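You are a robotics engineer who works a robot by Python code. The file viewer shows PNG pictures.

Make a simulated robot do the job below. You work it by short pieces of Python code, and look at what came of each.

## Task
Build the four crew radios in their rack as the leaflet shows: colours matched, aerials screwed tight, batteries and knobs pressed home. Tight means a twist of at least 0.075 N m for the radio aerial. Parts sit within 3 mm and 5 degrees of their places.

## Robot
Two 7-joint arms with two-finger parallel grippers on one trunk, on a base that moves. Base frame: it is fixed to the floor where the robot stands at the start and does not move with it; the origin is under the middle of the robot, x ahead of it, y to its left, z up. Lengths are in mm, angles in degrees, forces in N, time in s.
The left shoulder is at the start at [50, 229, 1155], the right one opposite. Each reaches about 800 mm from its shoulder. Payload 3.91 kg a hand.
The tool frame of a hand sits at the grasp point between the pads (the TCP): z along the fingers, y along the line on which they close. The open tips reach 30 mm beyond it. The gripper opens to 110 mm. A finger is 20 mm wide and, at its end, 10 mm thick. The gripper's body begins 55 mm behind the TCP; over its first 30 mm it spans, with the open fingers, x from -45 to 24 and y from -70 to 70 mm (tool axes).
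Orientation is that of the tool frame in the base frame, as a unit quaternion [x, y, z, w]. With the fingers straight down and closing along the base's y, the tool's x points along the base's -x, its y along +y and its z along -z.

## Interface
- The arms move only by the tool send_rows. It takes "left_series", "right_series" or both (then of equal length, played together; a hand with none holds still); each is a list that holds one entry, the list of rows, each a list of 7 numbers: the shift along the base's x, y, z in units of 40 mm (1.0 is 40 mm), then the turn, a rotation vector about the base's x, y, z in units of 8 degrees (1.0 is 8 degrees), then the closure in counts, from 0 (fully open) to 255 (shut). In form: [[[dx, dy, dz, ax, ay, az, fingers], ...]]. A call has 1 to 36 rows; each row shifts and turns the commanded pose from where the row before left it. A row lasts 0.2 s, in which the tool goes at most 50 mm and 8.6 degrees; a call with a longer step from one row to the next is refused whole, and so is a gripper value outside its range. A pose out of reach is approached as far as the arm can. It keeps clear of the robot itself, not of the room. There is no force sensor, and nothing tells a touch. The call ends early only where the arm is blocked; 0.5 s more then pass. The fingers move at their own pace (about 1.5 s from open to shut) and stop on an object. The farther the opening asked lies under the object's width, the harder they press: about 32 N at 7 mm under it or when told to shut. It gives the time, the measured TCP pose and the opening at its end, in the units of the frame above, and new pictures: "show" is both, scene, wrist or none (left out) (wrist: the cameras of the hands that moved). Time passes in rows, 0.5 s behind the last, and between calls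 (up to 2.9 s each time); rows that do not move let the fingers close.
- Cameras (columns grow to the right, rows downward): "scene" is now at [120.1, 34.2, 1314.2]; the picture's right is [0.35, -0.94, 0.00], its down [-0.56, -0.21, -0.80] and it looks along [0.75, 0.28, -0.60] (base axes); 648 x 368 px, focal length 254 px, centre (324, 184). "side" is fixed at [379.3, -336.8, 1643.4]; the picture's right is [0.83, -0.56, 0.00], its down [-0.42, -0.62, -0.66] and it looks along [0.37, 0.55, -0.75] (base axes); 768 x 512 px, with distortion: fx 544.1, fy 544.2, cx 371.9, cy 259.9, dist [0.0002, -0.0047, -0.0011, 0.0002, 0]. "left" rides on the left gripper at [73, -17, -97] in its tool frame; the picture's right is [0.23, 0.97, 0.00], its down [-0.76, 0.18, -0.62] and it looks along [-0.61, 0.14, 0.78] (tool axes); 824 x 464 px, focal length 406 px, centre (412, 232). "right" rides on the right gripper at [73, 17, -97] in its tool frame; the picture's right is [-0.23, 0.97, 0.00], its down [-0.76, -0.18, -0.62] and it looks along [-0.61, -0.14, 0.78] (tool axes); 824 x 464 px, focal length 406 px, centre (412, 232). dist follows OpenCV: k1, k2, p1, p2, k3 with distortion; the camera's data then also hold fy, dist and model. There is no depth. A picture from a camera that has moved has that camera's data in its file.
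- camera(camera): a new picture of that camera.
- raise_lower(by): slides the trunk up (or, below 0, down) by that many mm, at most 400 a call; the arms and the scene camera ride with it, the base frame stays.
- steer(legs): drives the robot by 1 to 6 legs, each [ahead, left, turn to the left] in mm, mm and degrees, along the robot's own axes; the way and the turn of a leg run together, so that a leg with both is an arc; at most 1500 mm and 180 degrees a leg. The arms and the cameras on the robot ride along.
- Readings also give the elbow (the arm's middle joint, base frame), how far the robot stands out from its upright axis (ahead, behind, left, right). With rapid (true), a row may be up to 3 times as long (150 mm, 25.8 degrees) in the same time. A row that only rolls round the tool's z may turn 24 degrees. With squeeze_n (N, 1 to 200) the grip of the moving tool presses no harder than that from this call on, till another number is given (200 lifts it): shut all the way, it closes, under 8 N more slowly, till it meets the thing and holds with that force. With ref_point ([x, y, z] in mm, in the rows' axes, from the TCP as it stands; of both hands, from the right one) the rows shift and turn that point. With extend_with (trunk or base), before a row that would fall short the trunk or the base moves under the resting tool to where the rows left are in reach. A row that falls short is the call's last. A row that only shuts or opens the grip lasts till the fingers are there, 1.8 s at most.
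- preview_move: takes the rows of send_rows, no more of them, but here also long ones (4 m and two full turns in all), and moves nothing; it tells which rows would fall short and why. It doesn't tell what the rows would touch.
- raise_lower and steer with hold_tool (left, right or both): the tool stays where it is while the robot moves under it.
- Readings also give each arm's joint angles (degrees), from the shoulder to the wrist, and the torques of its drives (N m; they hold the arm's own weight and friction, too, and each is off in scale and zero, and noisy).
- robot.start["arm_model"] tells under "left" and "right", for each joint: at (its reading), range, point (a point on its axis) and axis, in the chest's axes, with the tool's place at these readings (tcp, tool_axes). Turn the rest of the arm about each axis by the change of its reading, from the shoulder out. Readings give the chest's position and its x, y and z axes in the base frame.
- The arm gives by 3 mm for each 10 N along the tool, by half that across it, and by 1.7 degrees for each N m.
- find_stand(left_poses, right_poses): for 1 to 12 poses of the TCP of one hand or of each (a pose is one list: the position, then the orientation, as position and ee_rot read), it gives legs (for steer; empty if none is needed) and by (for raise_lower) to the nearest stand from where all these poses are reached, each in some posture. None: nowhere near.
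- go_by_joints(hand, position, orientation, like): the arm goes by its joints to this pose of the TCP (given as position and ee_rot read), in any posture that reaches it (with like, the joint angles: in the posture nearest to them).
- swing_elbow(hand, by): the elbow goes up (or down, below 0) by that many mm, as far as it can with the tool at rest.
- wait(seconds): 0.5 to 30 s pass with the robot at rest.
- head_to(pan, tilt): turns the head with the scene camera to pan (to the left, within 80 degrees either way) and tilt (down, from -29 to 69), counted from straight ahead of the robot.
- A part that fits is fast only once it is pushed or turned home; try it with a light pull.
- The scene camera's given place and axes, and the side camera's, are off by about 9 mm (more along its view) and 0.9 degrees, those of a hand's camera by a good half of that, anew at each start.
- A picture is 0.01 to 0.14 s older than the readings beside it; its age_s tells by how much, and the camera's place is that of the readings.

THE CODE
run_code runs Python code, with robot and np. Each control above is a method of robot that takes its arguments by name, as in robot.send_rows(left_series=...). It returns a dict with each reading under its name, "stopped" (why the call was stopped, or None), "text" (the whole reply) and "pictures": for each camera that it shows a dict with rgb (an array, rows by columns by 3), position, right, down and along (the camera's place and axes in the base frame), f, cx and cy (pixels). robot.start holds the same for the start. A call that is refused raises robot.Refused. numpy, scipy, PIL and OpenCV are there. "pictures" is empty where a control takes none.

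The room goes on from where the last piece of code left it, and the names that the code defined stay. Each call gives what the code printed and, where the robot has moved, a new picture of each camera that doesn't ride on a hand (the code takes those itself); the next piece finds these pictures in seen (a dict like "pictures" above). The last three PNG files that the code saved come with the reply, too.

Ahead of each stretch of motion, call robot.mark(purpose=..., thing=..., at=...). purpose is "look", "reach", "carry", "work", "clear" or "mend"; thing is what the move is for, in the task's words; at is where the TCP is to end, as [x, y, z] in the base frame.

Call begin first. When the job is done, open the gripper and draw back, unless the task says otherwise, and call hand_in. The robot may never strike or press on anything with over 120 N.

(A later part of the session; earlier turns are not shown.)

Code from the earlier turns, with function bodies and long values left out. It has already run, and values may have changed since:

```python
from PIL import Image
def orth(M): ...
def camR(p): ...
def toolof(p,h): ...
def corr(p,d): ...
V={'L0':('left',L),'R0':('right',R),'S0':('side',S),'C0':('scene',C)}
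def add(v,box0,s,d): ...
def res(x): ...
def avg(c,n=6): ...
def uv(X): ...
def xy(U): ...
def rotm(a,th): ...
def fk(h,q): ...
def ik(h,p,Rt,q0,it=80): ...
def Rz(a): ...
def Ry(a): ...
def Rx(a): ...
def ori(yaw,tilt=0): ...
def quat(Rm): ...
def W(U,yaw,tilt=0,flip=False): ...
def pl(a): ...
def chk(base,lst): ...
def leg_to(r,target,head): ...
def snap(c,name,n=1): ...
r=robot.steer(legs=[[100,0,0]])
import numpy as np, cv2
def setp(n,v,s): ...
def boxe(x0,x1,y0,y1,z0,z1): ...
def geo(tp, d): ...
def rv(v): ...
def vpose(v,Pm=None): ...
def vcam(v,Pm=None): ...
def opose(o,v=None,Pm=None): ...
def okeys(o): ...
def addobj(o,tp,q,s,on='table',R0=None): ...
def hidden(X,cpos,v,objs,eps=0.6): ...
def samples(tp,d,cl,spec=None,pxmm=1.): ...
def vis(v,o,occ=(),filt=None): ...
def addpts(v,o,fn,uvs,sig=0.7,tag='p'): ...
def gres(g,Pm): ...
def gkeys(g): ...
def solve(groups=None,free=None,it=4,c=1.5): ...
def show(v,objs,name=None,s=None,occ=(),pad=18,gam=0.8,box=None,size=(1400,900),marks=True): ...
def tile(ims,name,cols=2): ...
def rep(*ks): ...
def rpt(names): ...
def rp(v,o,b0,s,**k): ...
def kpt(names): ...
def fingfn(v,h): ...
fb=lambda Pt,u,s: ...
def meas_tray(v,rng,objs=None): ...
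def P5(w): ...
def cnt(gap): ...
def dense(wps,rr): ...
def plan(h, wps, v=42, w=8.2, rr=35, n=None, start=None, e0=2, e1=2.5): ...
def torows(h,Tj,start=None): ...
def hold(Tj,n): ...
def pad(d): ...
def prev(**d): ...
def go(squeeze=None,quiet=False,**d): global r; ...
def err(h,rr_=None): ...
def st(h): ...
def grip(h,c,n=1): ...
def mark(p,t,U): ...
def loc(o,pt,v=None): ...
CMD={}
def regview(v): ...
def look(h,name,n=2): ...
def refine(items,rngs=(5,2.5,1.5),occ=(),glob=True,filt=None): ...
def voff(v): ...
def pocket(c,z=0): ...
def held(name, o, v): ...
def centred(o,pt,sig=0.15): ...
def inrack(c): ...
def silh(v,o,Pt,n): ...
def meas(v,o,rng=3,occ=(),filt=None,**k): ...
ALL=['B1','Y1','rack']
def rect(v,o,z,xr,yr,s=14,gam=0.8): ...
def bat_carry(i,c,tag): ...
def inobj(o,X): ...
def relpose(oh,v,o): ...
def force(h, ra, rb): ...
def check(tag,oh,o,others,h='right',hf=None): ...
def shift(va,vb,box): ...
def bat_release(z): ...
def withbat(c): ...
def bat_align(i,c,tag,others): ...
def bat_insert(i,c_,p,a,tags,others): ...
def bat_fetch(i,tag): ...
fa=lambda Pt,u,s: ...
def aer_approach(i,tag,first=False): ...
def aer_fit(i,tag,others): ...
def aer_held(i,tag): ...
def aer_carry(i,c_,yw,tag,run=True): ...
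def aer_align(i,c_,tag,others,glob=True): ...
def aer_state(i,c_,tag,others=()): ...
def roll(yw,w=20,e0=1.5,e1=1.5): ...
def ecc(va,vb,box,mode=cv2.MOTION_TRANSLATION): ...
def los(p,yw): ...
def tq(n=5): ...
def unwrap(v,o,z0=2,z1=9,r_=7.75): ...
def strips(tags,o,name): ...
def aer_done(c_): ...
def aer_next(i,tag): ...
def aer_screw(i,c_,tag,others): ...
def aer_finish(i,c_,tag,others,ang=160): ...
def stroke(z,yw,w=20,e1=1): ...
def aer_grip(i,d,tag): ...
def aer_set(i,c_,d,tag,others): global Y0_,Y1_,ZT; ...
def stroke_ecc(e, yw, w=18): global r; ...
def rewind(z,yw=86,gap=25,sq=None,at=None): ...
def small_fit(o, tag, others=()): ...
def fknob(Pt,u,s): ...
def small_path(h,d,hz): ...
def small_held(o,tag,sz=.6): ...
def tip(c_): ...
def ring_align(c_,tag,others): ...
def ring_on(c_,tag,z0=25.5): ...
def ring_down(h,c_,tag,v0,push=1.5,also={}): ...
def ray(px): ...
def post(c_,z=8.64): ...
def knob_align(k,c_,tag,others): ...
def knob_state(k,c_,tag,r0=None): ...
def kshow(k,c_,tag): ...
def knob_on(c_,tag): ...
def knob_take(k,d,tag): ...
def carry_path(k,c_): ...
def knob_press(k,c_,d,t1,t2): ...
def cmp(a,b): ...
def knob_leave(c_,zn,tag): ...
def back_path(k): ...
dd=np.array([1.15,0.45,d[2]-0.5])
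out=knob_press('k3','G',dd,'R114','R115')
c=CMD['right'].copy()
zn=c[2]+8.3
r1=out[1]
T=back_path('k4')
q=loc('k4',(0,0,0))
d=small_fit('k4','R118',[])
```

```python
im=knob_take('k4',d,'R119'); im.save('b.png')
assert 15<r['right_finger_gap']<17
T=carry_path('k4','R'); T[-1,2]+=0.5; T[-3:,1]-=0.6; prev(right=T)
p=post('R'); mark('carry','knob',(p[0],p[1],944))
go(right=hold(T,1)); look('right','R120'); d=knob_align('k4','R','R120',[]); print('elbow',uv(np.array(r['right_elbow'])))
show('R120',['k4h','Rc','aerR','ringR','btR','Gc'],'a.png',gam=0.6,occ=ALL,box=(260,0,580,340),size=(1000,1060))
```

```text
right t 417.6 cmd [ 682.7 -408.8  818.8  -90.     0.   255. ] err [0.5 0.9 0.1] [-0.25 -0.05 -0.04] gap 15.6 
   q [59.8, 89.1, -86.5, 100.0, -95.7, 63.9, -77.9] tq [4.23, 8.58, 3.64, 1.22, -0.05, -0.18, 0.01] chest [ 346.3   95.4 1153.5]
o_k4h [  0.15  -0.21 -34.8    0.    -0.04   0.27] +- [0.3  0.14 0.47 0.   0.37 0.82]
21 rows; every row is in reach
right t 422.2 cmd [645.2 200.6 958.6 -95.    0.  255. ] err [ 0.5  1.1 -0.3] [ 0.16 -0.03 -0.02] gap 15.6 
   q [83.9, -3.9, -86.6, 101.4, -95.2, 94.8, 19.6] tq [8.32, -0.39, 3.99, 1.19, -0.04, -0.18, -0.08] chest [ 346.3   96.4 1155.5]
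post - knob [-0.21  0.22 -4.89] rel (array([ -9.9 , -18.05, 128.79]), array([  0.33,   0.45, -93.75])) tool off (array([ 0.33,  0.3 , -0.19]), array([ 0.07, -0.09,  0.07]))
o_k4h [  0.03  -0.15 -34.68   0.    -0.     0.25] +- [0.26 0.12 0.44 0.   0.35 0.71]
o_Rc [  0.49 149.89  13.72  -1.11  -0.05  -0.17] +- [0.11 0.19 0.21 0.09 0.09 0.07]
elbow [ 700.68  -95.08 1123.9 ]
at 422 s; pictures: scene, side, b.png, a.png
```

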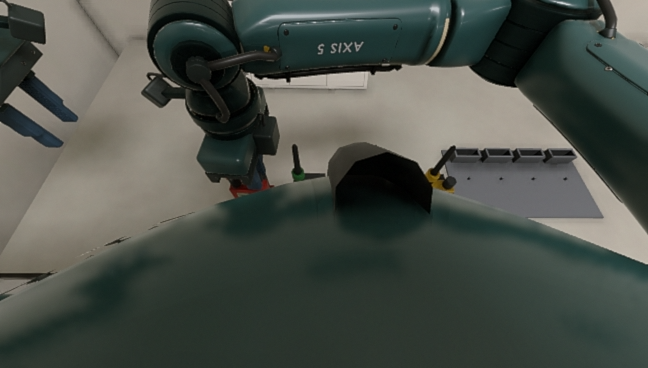

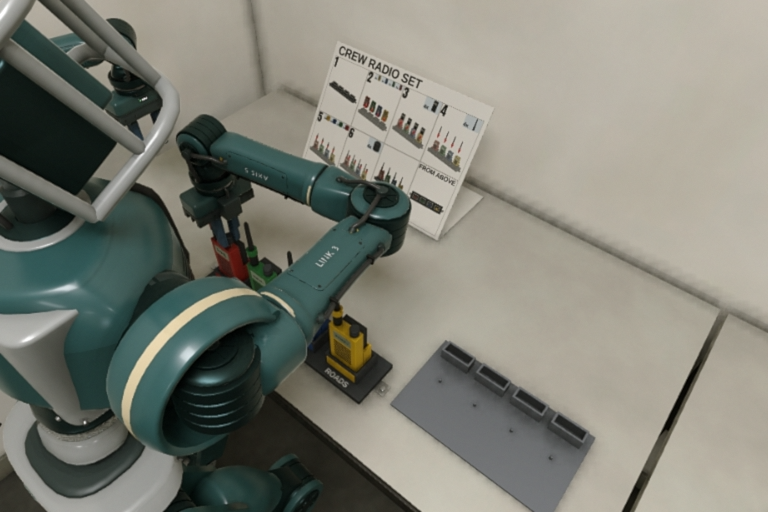

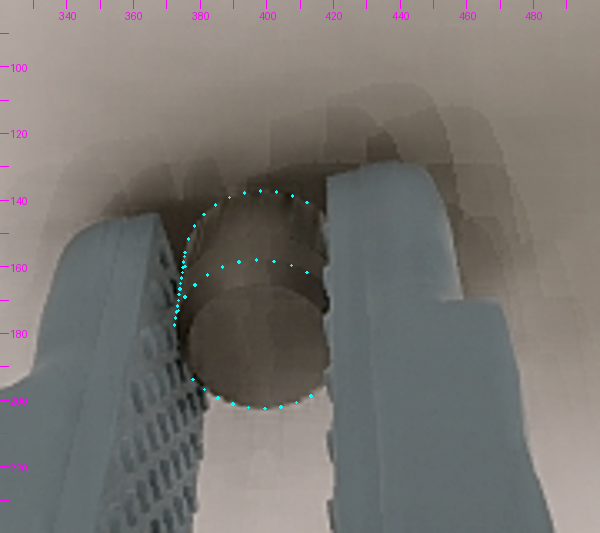

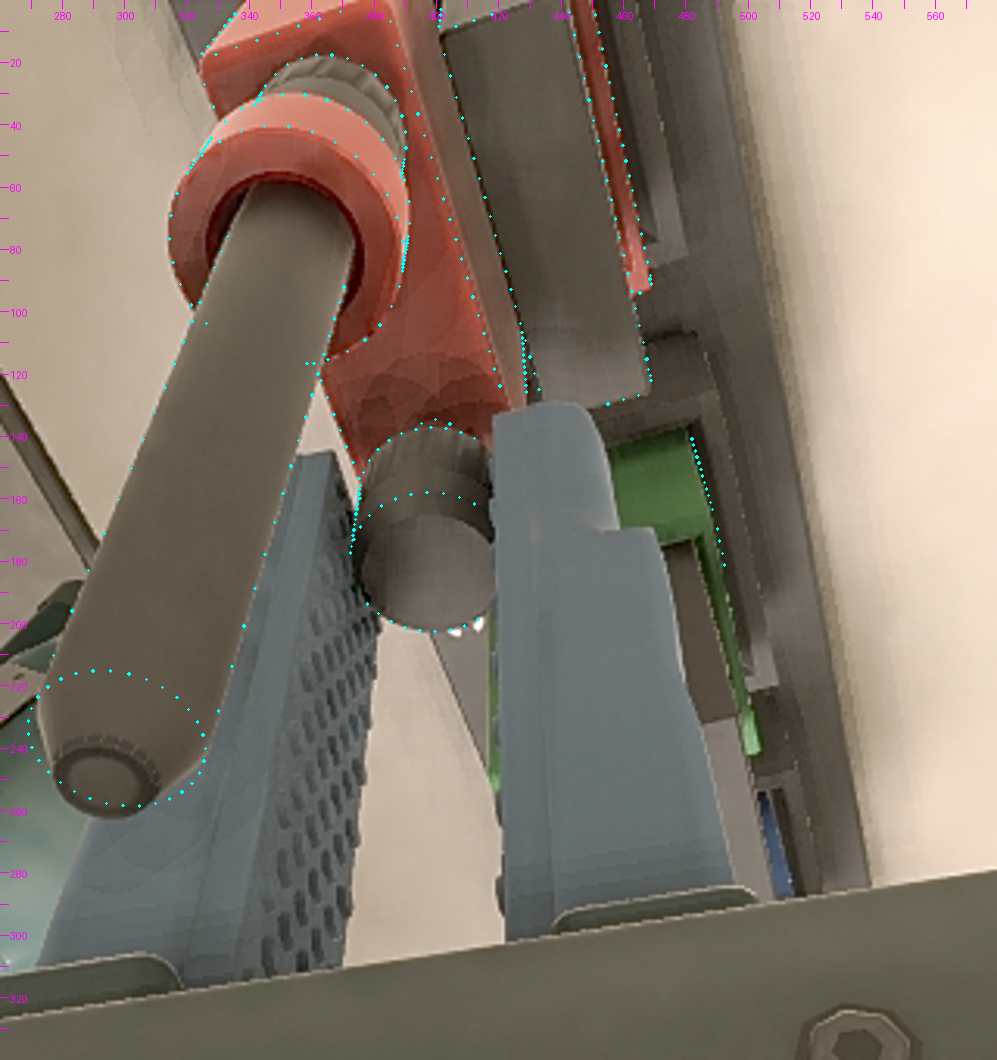

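```python
dd=d+np.array([0.05,-0.5,0])
out=knob_press('k4','R',dd,'R121','R122'); print(out and out[0])
kshow('k4','R','R122' if out else 'R121').save('b.png')
```

```text
right t 423.8 cmd [645.  200.3 945.4 -95.    0.  255. ] err [-1.5  2.1  1. ] [-0.09 -0.06  0.06] gap 15.6 
   q [82.9, -4.0, -88.2, 101.1, -96.5, 93.8, 19.5] tq [7.98, -1.46, 3.8, 1.16, -0.35, -0.43, -0.05] chest [ 346.1   96.2 1155.5]
R121 knob (if not slipped) over radio top [-0.28 -0.37  0.32] tool off [ 0.01  0.51 -0.17] F [ 0.4 -2.8  1.7]
right t 424.9 cmd [645.  200.3 936.1 -95.    0.  255. ] err [0.  0.7 6.8] [ 0.38 -0.15  0.15] gap 16.1 
   q [82.7, -3.8, -88.3, 101.3, -97.0, 93.4, 19.5] tq [4.05, 0.1, -0.94, 0.87, -0.52, -0.87, -0.03] chest [ 345.1   95.1 1156.6]
R122 knob (if not slipped) over radio top [-0.28 -0.21 -1.17] tool off [-0.12  0.46  7.64] F [-0.6  0.7 15.3]
knob (array([-0.25,  1.6 ]), 0.994) radio (array([0.01, 1.31]), 0.995) far (array([-0.05,  2.55]), 0.999)
945.0634986514641
at 425 s; pictures: scene, side, a.png, b.png
```

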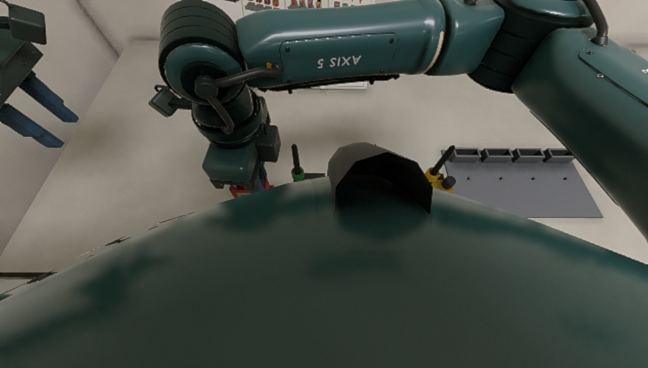

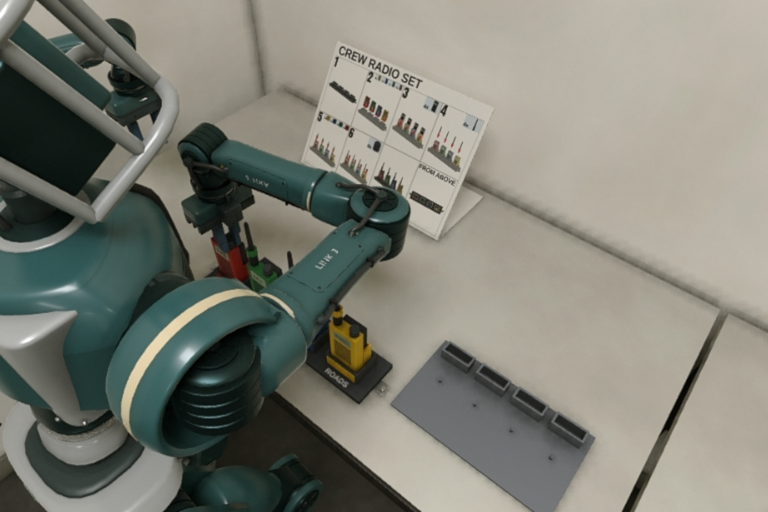

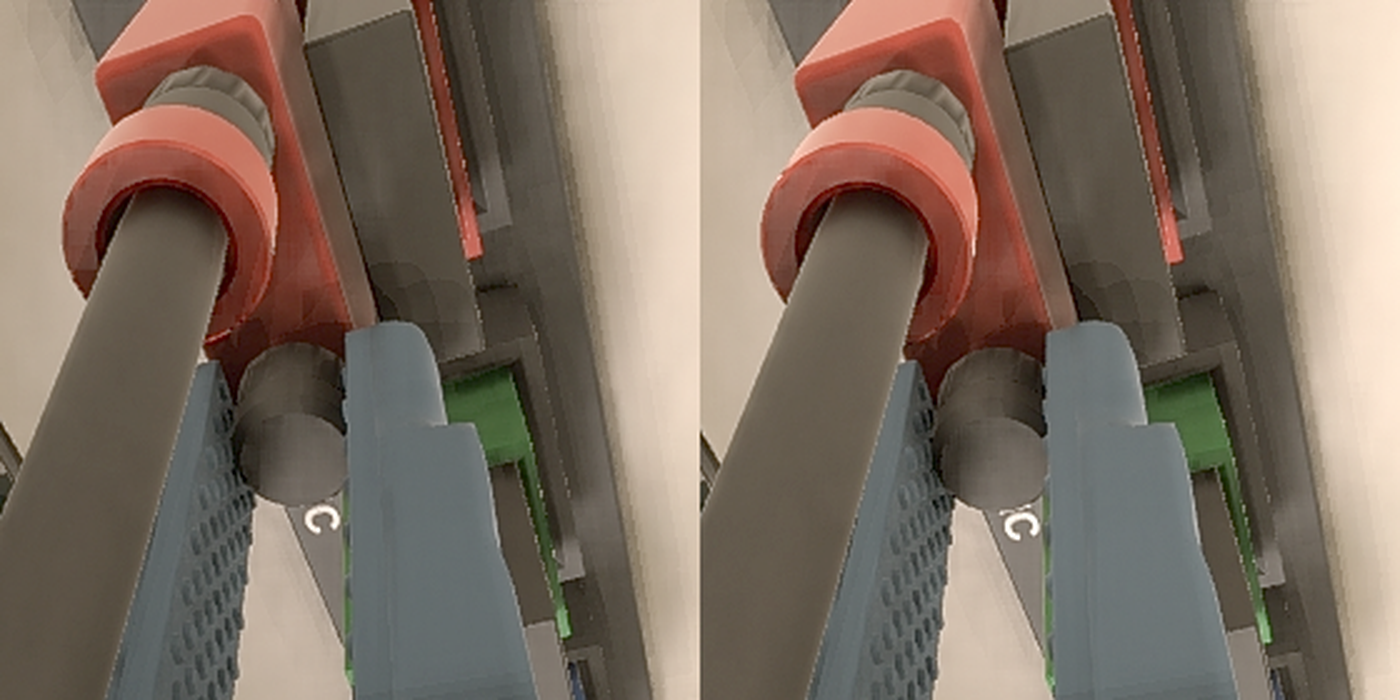

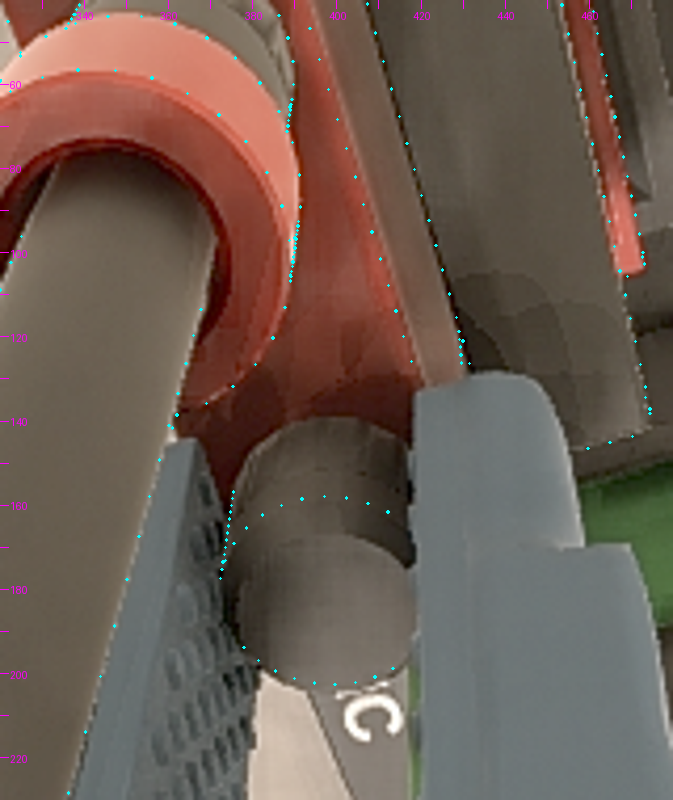

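```python
c=CMD['right'].copy(); zn=c[2]+7.6; r1=out[1]
go(right=plan('right',[(c[0],c[1],zn+7,c[3],0)],v=5,e0=1,e1=1.5)); look('right','R123'); print(force('right',r1,r)); cmp('R122','R123')
```

```text
right t 426.0 cmd [645.  200.3 950.7 -95.    0.  255. ] err [ 1.1  1.4 -1.6] [0.03 0.16 0.15] gap 15.6 
   q [83.3, -3.9, -87.7, 101.2, -96.0, 94.0, 19.3] tq [9.05, -0.76, 4.56, 1.92, -0.29, -0.08, 0.03] chest [ 347.3   96.2 1155.4]
[ 0.64  3.51 -4.6 ]
knob (array([0.3 , 0.35]), 0.996) radio (array([-0.83,  0.08]), 0.994) far (array([-2.14, -5.02]), 0.999)
at 426 s; pictures: scene, side, a.png
```

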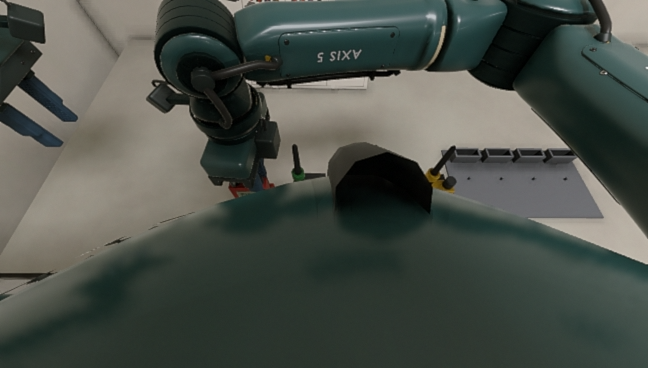

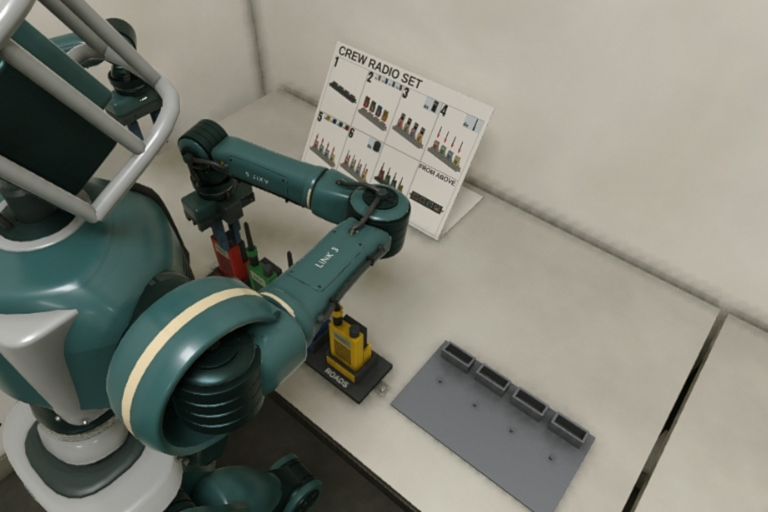

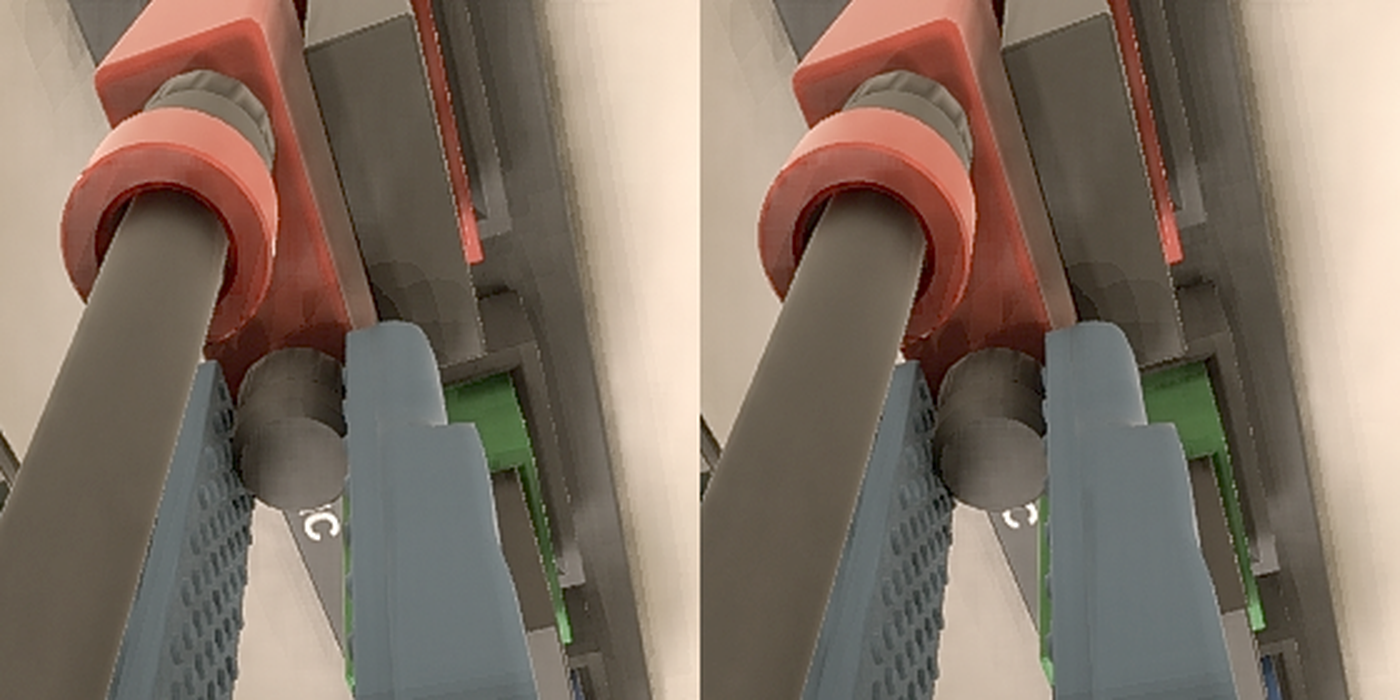

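```python
knob_leave('R',zn,'R124').save('a.png')
c=CMD['right'].copy()
T=plan('right',[(c[0],c[1],990,-95,0),(735,c[1]-6,1025,-95,0,cnt(34)),(745,130,1055,-95,0,cnt(60))],rr=[18,45]); print(T.round(0))
mark('clear','knob',(720,-280,1030))
go(right=T); look('right','R125',n=3)
Image.fromarray((255*(V['R125'][1]['rgb']/255.)**.8).astype(np.uint8)).resize((1648,928),Image.LANCZOS).save('b.png')
```

```text
right t 427.4 cmd [645.  200.3 943.1 -95.    0.  176.2] err [ 1.   0.5 -0.2] [ 0.19 -0.28  0.06] gap 33.6 
   q [82.8, -3.7, -88.4, 101.5, -96.9, 93.3, 19.6] tq [8.0, -0.01, 3.86, 1.23, -0.05, -0.13, -0.05] chest [ 347.1   96.  1155.5]
o_Rc [  0.74 149.44  13.87  -0.62  -0.09  -0.06] +- [0.13 0.22 0.24 0.11 0.08 0.07]
o_knobR [-10.22 -17.93 116.32   0.    -0.15  -0.16] +- [0.11 0.19 0.43 0.   0.63 0.48]
[[ 645.  200.  958.  -95.    0.  176.]
 [ 652.  200.  990.  -95.    0.  176.]
 [ 687.  198. 1007.  -95.    0.  176.]
 [ 722.  189. 1022.  -95.    0.  171.]
 [ 740.  161. 1041.  -95.    0.  145.]
 [ 744.  138. 1051.  -95.    0.  124.]
 [ 745.  130. 1055.  -95.    0.  116.]]
right t 429.2 cmd [ 745.   130.  1055.   -95.     0.   115.9] err [ 1.   2.1 -1.4] [0.   0.   0.15] gap 60.3 
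   q [96.2, 8.5, -80.5, 93.2, -83.2, 100.0, 0.4] tq [9.46, 1.61, 3.73, 0.45, -0.1, -0.12, -0.01] chest [ 347.1   95.9 1153. ]
at 429 s; pictures: scene, side, a.png, b.png
```

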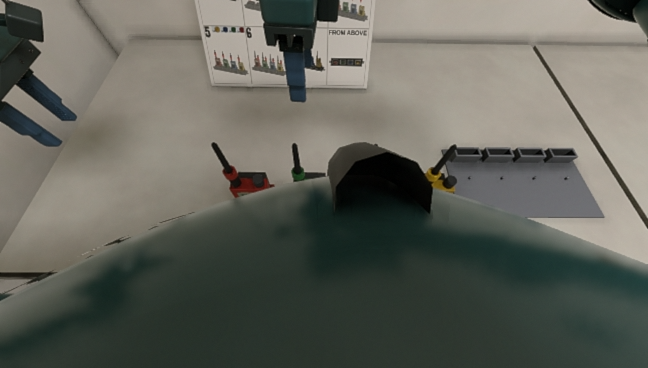

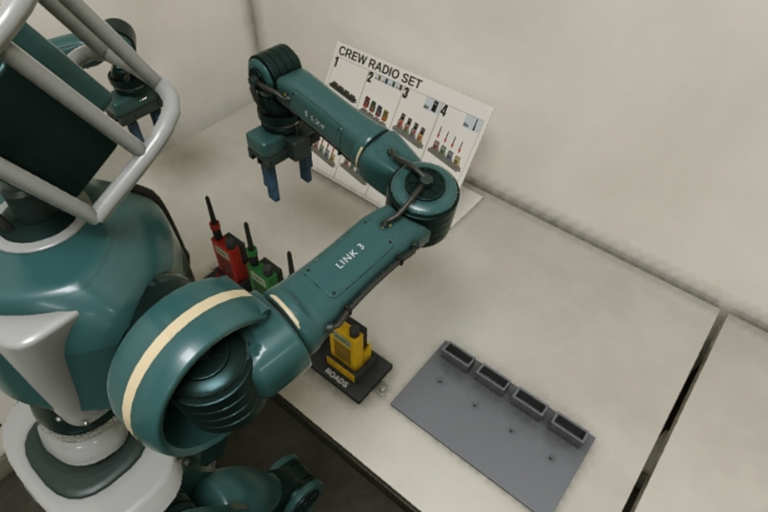

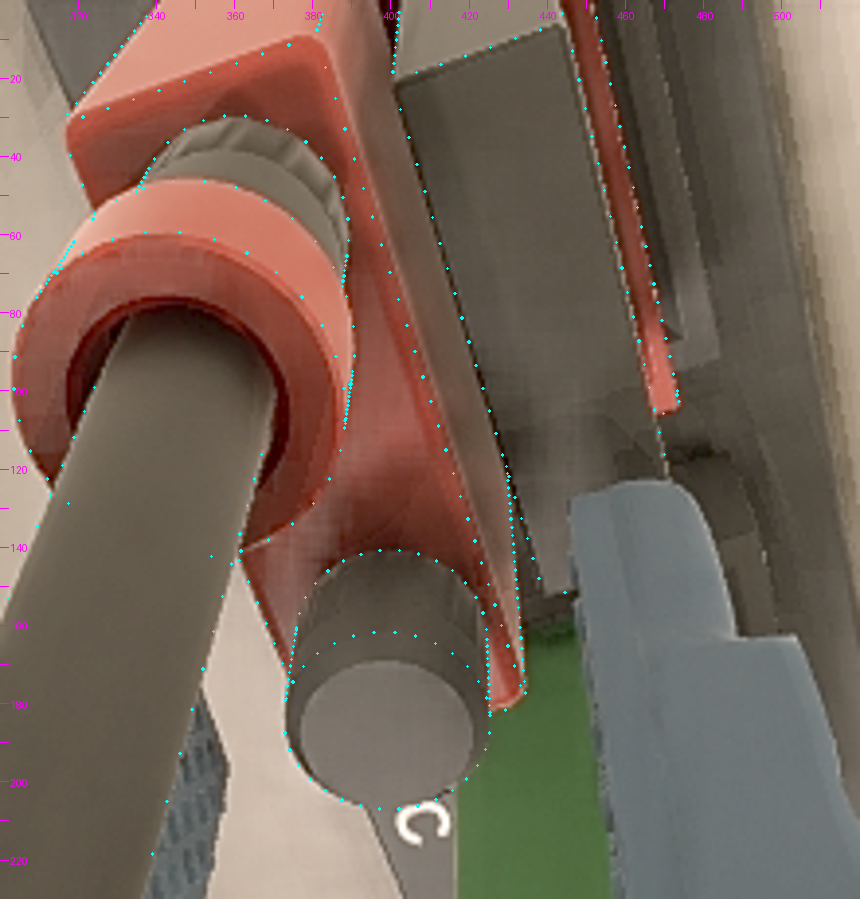

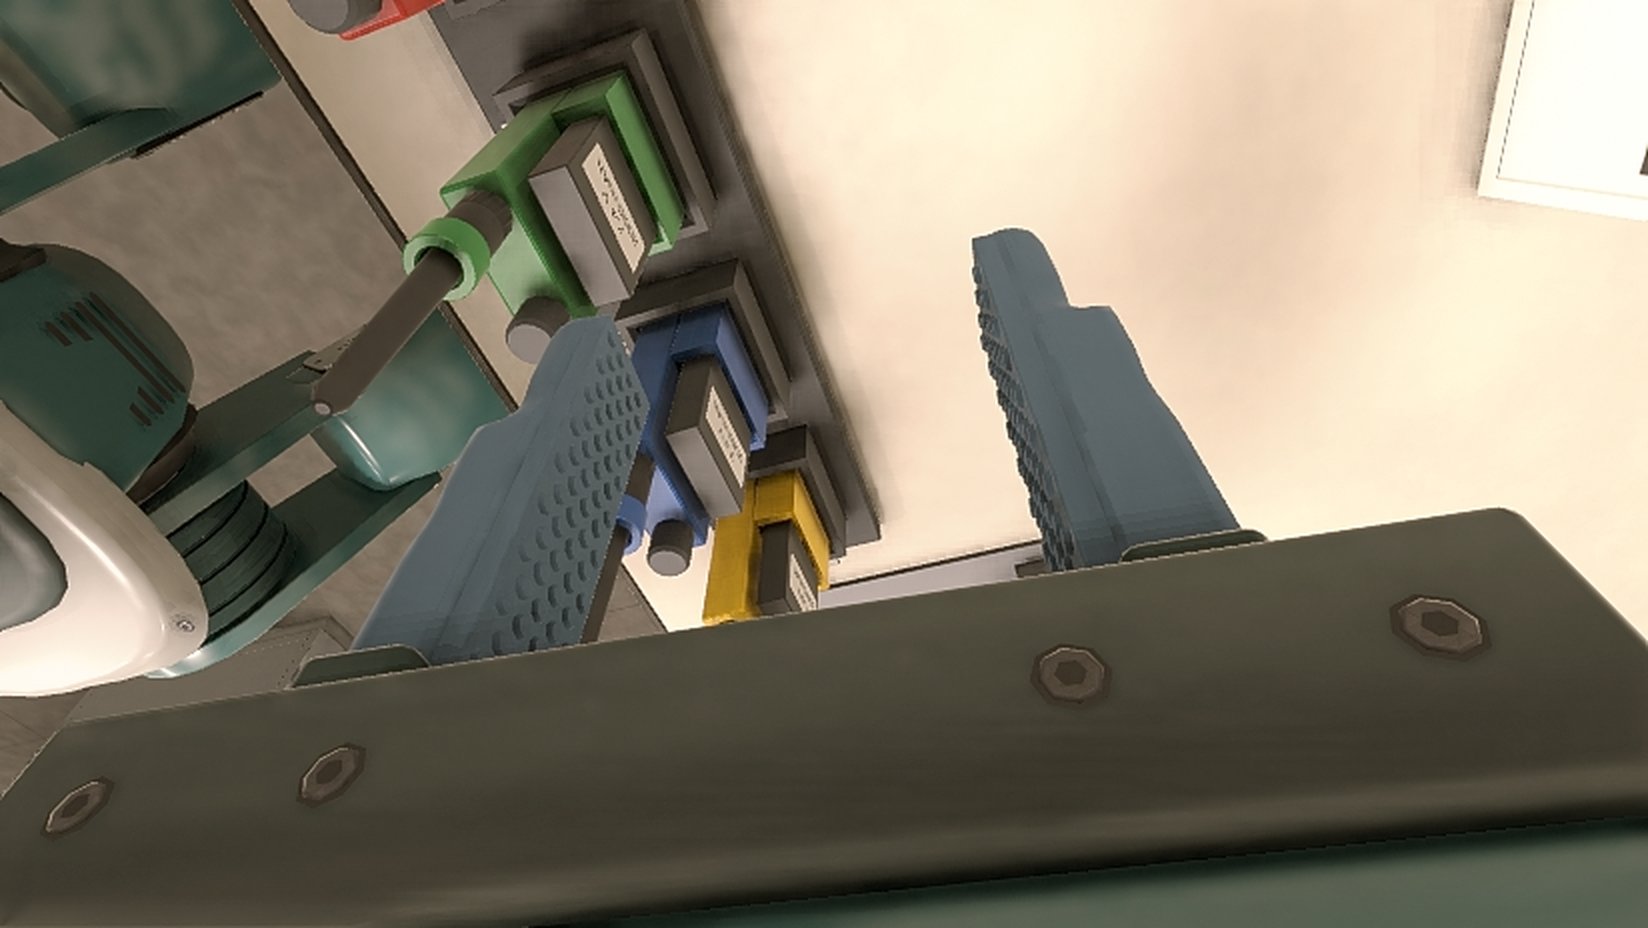

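```python
T=plan('right',[(745,-75,1055,-95,0,0)])
go(right=T,left=grip('left',0,len(T))); look('right','R126',n=3)
addobj('knobY','knob',[-10.2,-17.9,116.4,0,0,0],(.25,.25,3,1e-3,.7,.7),on='Yc'); ALL.append('knobY')
def final(tag,cs):
    its=[(tag,'rack')]+[(tag,q) for c_ in cs for q in(c_+'c','bt'+c_,'aer'+c_,'ring'+c_,'knob'+c_)]
    fr={'dv_'+tag}|{'o_'+c_+'c' for c_ in cs}
    for i,rng in enumerate((6,4,2.5,1.5,1.5)):
        for v,q in its: meas(v,q,rng,occ=ALL,filt=fa if q[:3]=='aer' else None)
        solve(its,free=fr|({'o_'+p+c_ for c_ in cs for p in('knob','ring','bt')} if i>2 else set()),it=3)
    for c_ in cs: rep('o_'+c_+'c','o_bt'+c_,'o_aer'+c_,'o_ring'+c_,'o_knob'+c_)
    return show(tag,[q for v,q in its],gam=0.8,occ=ALL,box=(100,0,480,330),size=(1200,1040))
final('R126','Y').save('a.png'); final('R125','GB').save('b.png')
```

```text
right t 431.0 cmd [ 745.  -75. 1055.  -95.    0.    0.] err [ 0.4  1.1 -0.4] [-0.12 -0.22  0.15] gap 107.8 
   q [94.1, 45.4, -77.4, 114.1, -81.1, 103.0, -15.4] tq [8.72, 0.08, 3.43, 0.08, -0.02, -0.08, 0.02] chest [ 347.2   95.9 1152.5]
left t 431.0 cmd [ 700.  480. 1000.   90.    0.    0.] err [-0.8  0.2  1.9] [ 0.14 -0.18 -0.04] gap 109.7 
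   q [85.5, 85.8, -77.7, 120.1, -86.7, 96.9, -55.3] tq [6.02, 1.64, 5.32, -0.38, 0.16, -0.15, -0.04] chest [ 347.2   95.9 1152.5]
o_Yc [   0.75 -149.44   13.86   -0.33   -0.06   -0.28] +- [0.28 0.18 0.26 0.23 0.08 0.12]
o_btY [ 9.42 -0.07  4.28  0.13  0.1  -0.01] +- [0.16 0.15 0.36 0.18 0.08 0.09]
o_aerY [-10.14  18.14 116.89   0.     0.18   0.22] +- [0.08 0.06 0.32 0.   0.09 0.1 ]
o_ringY [ 0.05 -0.12 25.63  0.   -0.04 -0.8 ] +- [0.22 0.14 0.55 0.   0.76 0.85]
o_knobY [-10.09 -18.1  116.41   0.     0.18   0.12] +- [0.21 0.17 0.52 0.   0.59 0.63]
o_Gc [ 0.57 50.26 13.53 -0.78 -0.01 -0.25] +- [0.29 0.19 0.27 0.25 0.08 0.13]
o_btG [ 9.77 -0.05  4.69 -0.33  0.13 -0.03] +- [0.16 0.15 0.37 0.19 0.08 0.09]
o_aerG [-10.17  17.84 117.05   0.     0.01   0.09] +- [0.06 0.06 0.27 0.   0.09 0.07]
o_ringG [-0.11  0.25 24.41  0.    0.34 -0.75] +- [0.22 0.14 0.56 0.   0.77 0.86]
o_knobG [-10.03 -18.01 116.72   0.     0.13   0.1 ] +- [0.22 0.18 0.55 0.   0.6  0.66]
o_Bc [  0.39 -50.44  13.7   -0.31   0.09  -0.09] +- [0.27 0.33 0.28 0.24 0.12 0.11]
o_btB [9.53 0.08 5.06 0.04 0.07 0.02] +- [0.16 0.18 0.34 0.18 0.09 0.09]
o_aerB [-10.27  18.1  116.87   0.    -0.18   0.09] +- [0.07 0.08 0.3  0.   0.11 0.08]
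o_ringB [ 0.12 -0.07 25.99  0.    0.4   0.44] +- [0.19 0.22 0.5  0.   0.95 0.84]
o_knobB [-10.04 -17.92 116.97   0.     0.1    0.2 ] +- [0.18 0.22 0.44 0.   0.65 0.63]
at 431 s; pictures: scene, side, a.png, b.png
```

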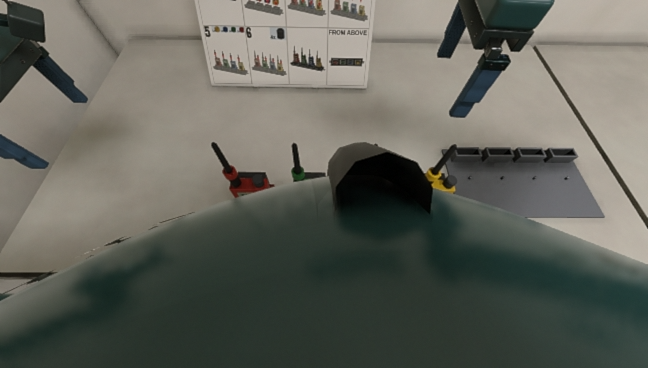

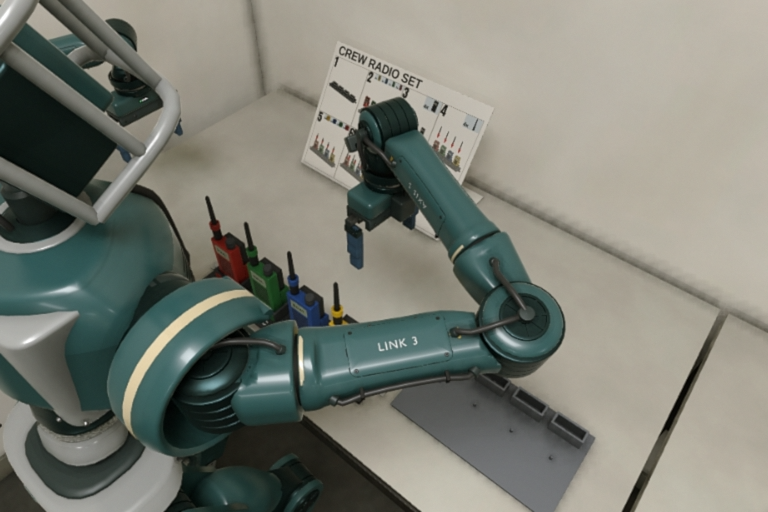

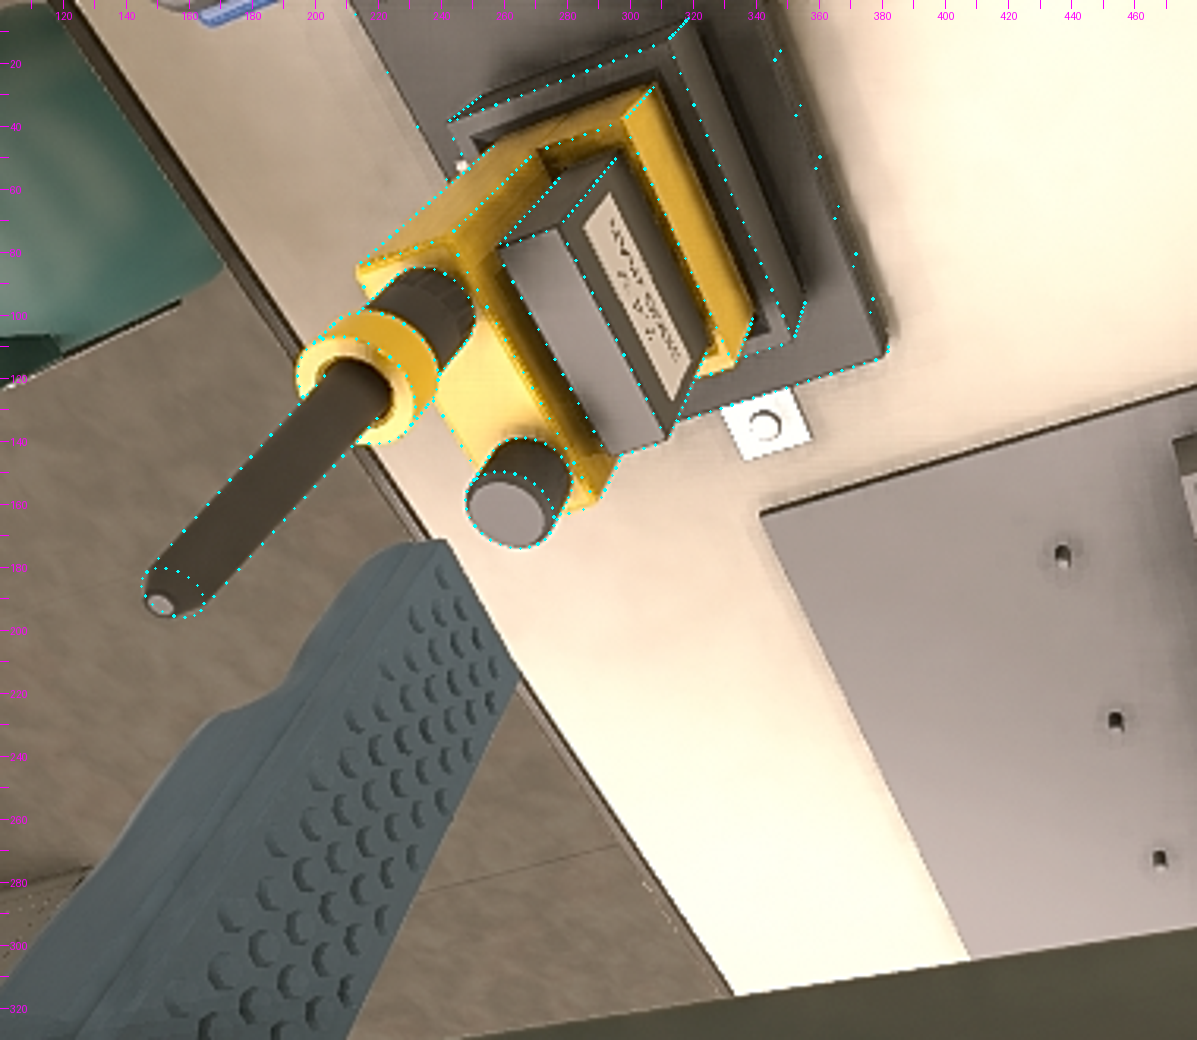

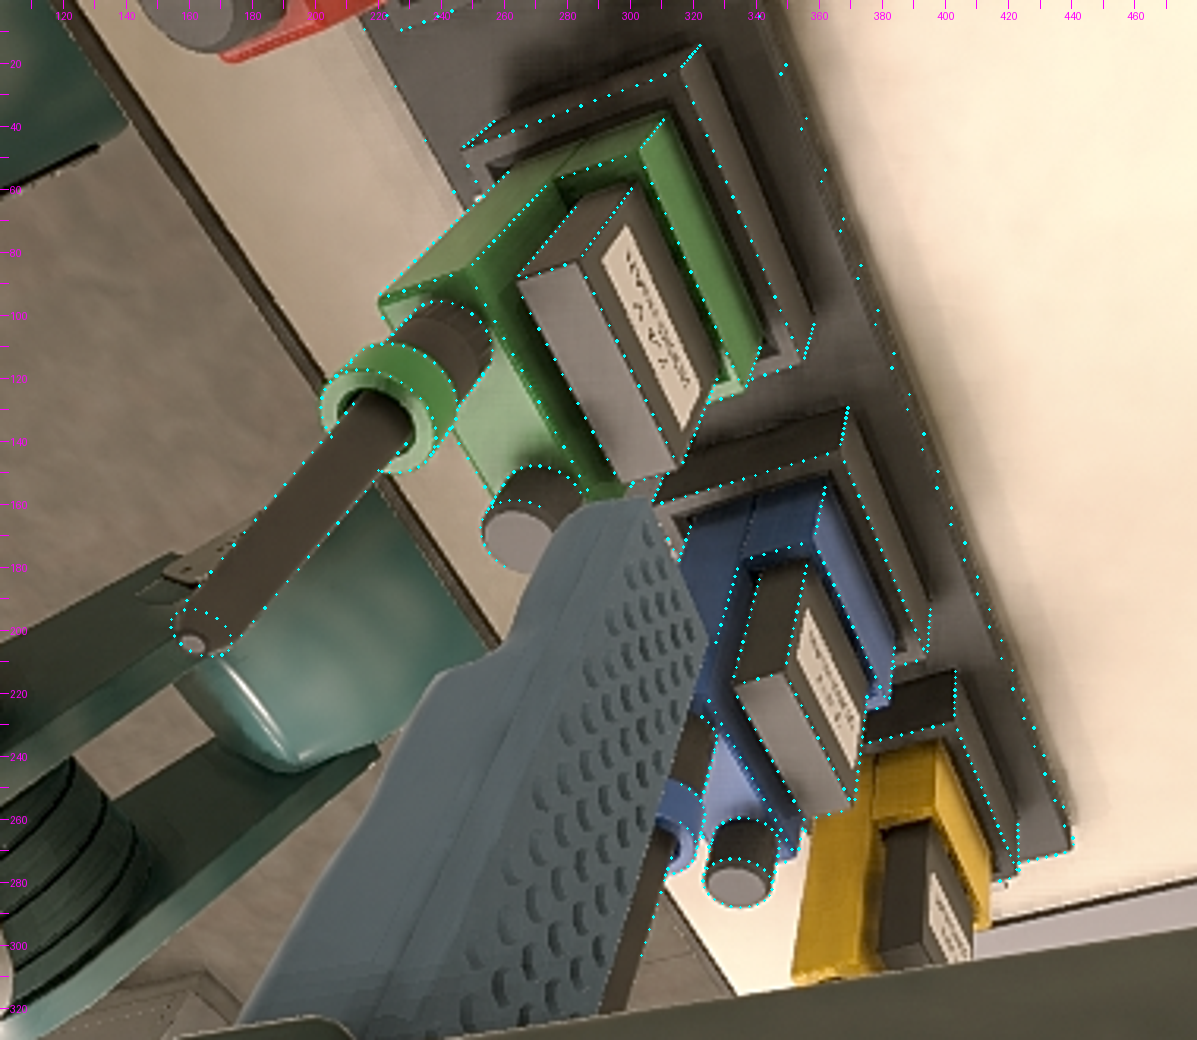

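```python
T=plan('right',[(725,-290,1035,-90,0,0)]); mark('clear','radios',T[-1]); go(right=T)
b=avg('side',8)['rgb']
Image.fromarray(np.clip(b[185:420,190:410],0,255).astype(np.uint8)).resize((1100,1175),Image.LANCZOS).save('a.png')
Image.fromarray(np.clip(b[35:245,295:500],0,255).astype(np.uint8)).resize((1230,1260),Image.LANCZOS).save('b.png')
```

```text
right t 433.0 cmd [ 725. -290. 1035.  -90.    0.    0.] err [ 1.4  1.3 -0.8] [ 0.07 -0.09 -0.04] gap 107.8 
   q [89.4, 79.3, -76.1, 112.4, -84.9, 102.3, -56.4] tq [6.15, 1.3, 3.68, 1.06, -0.13, -0.11, 0.02] chest [ 347.1   95.8 1153.1]
at 433 s; pictures: scene, side, a.png, b.png
```

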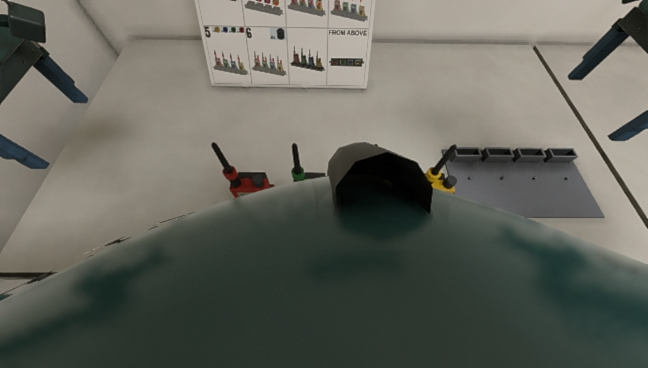

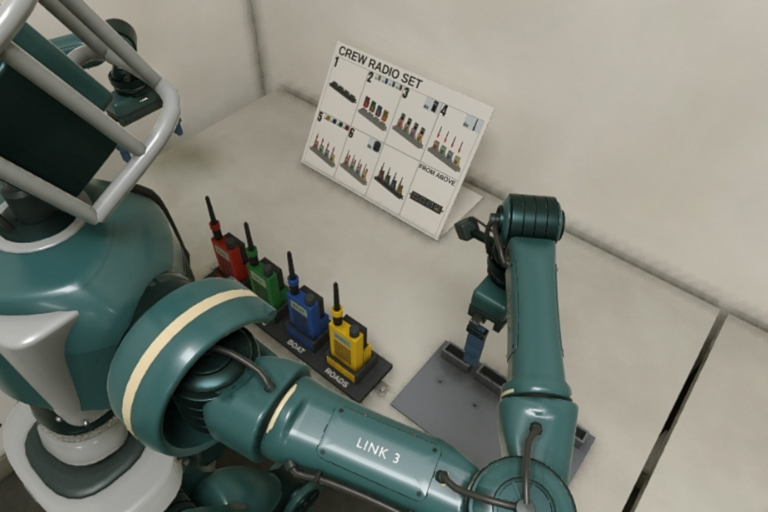

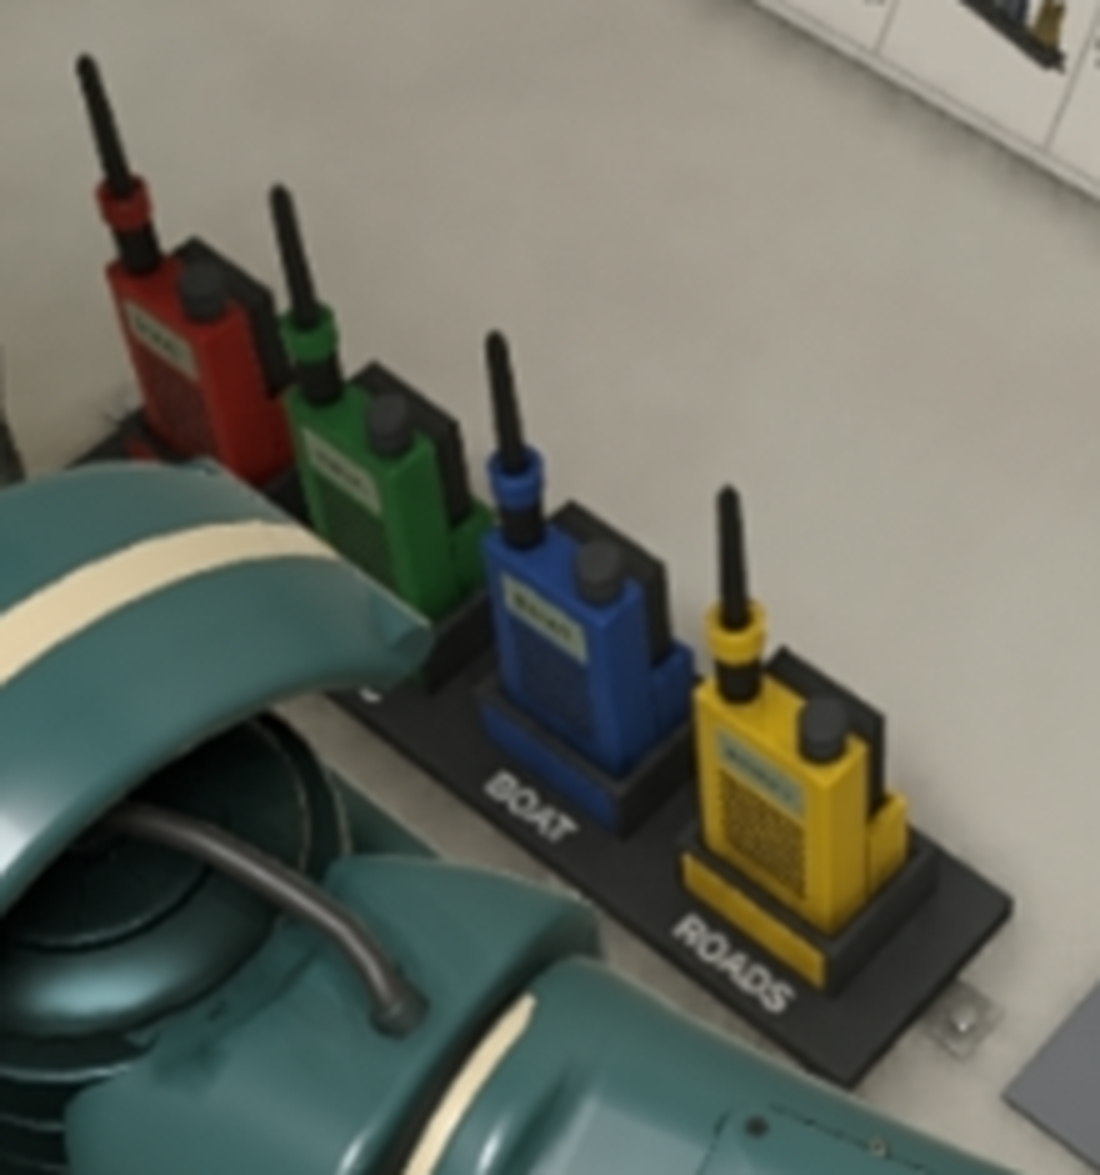

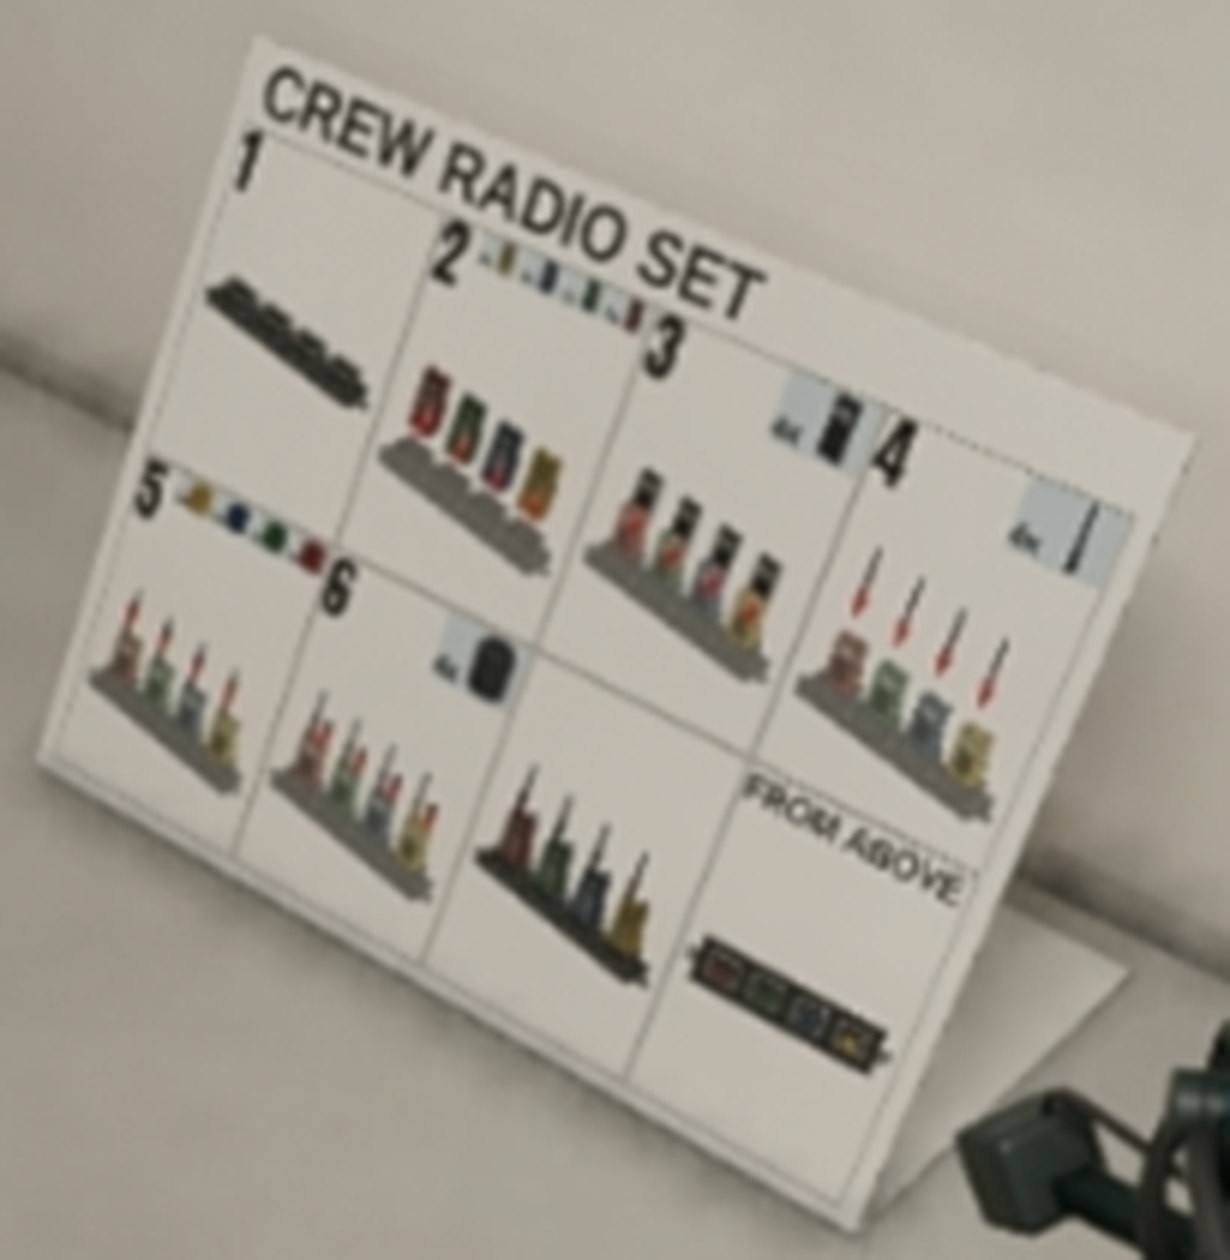

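Request:
hand_in()

```text
Handed in.
```

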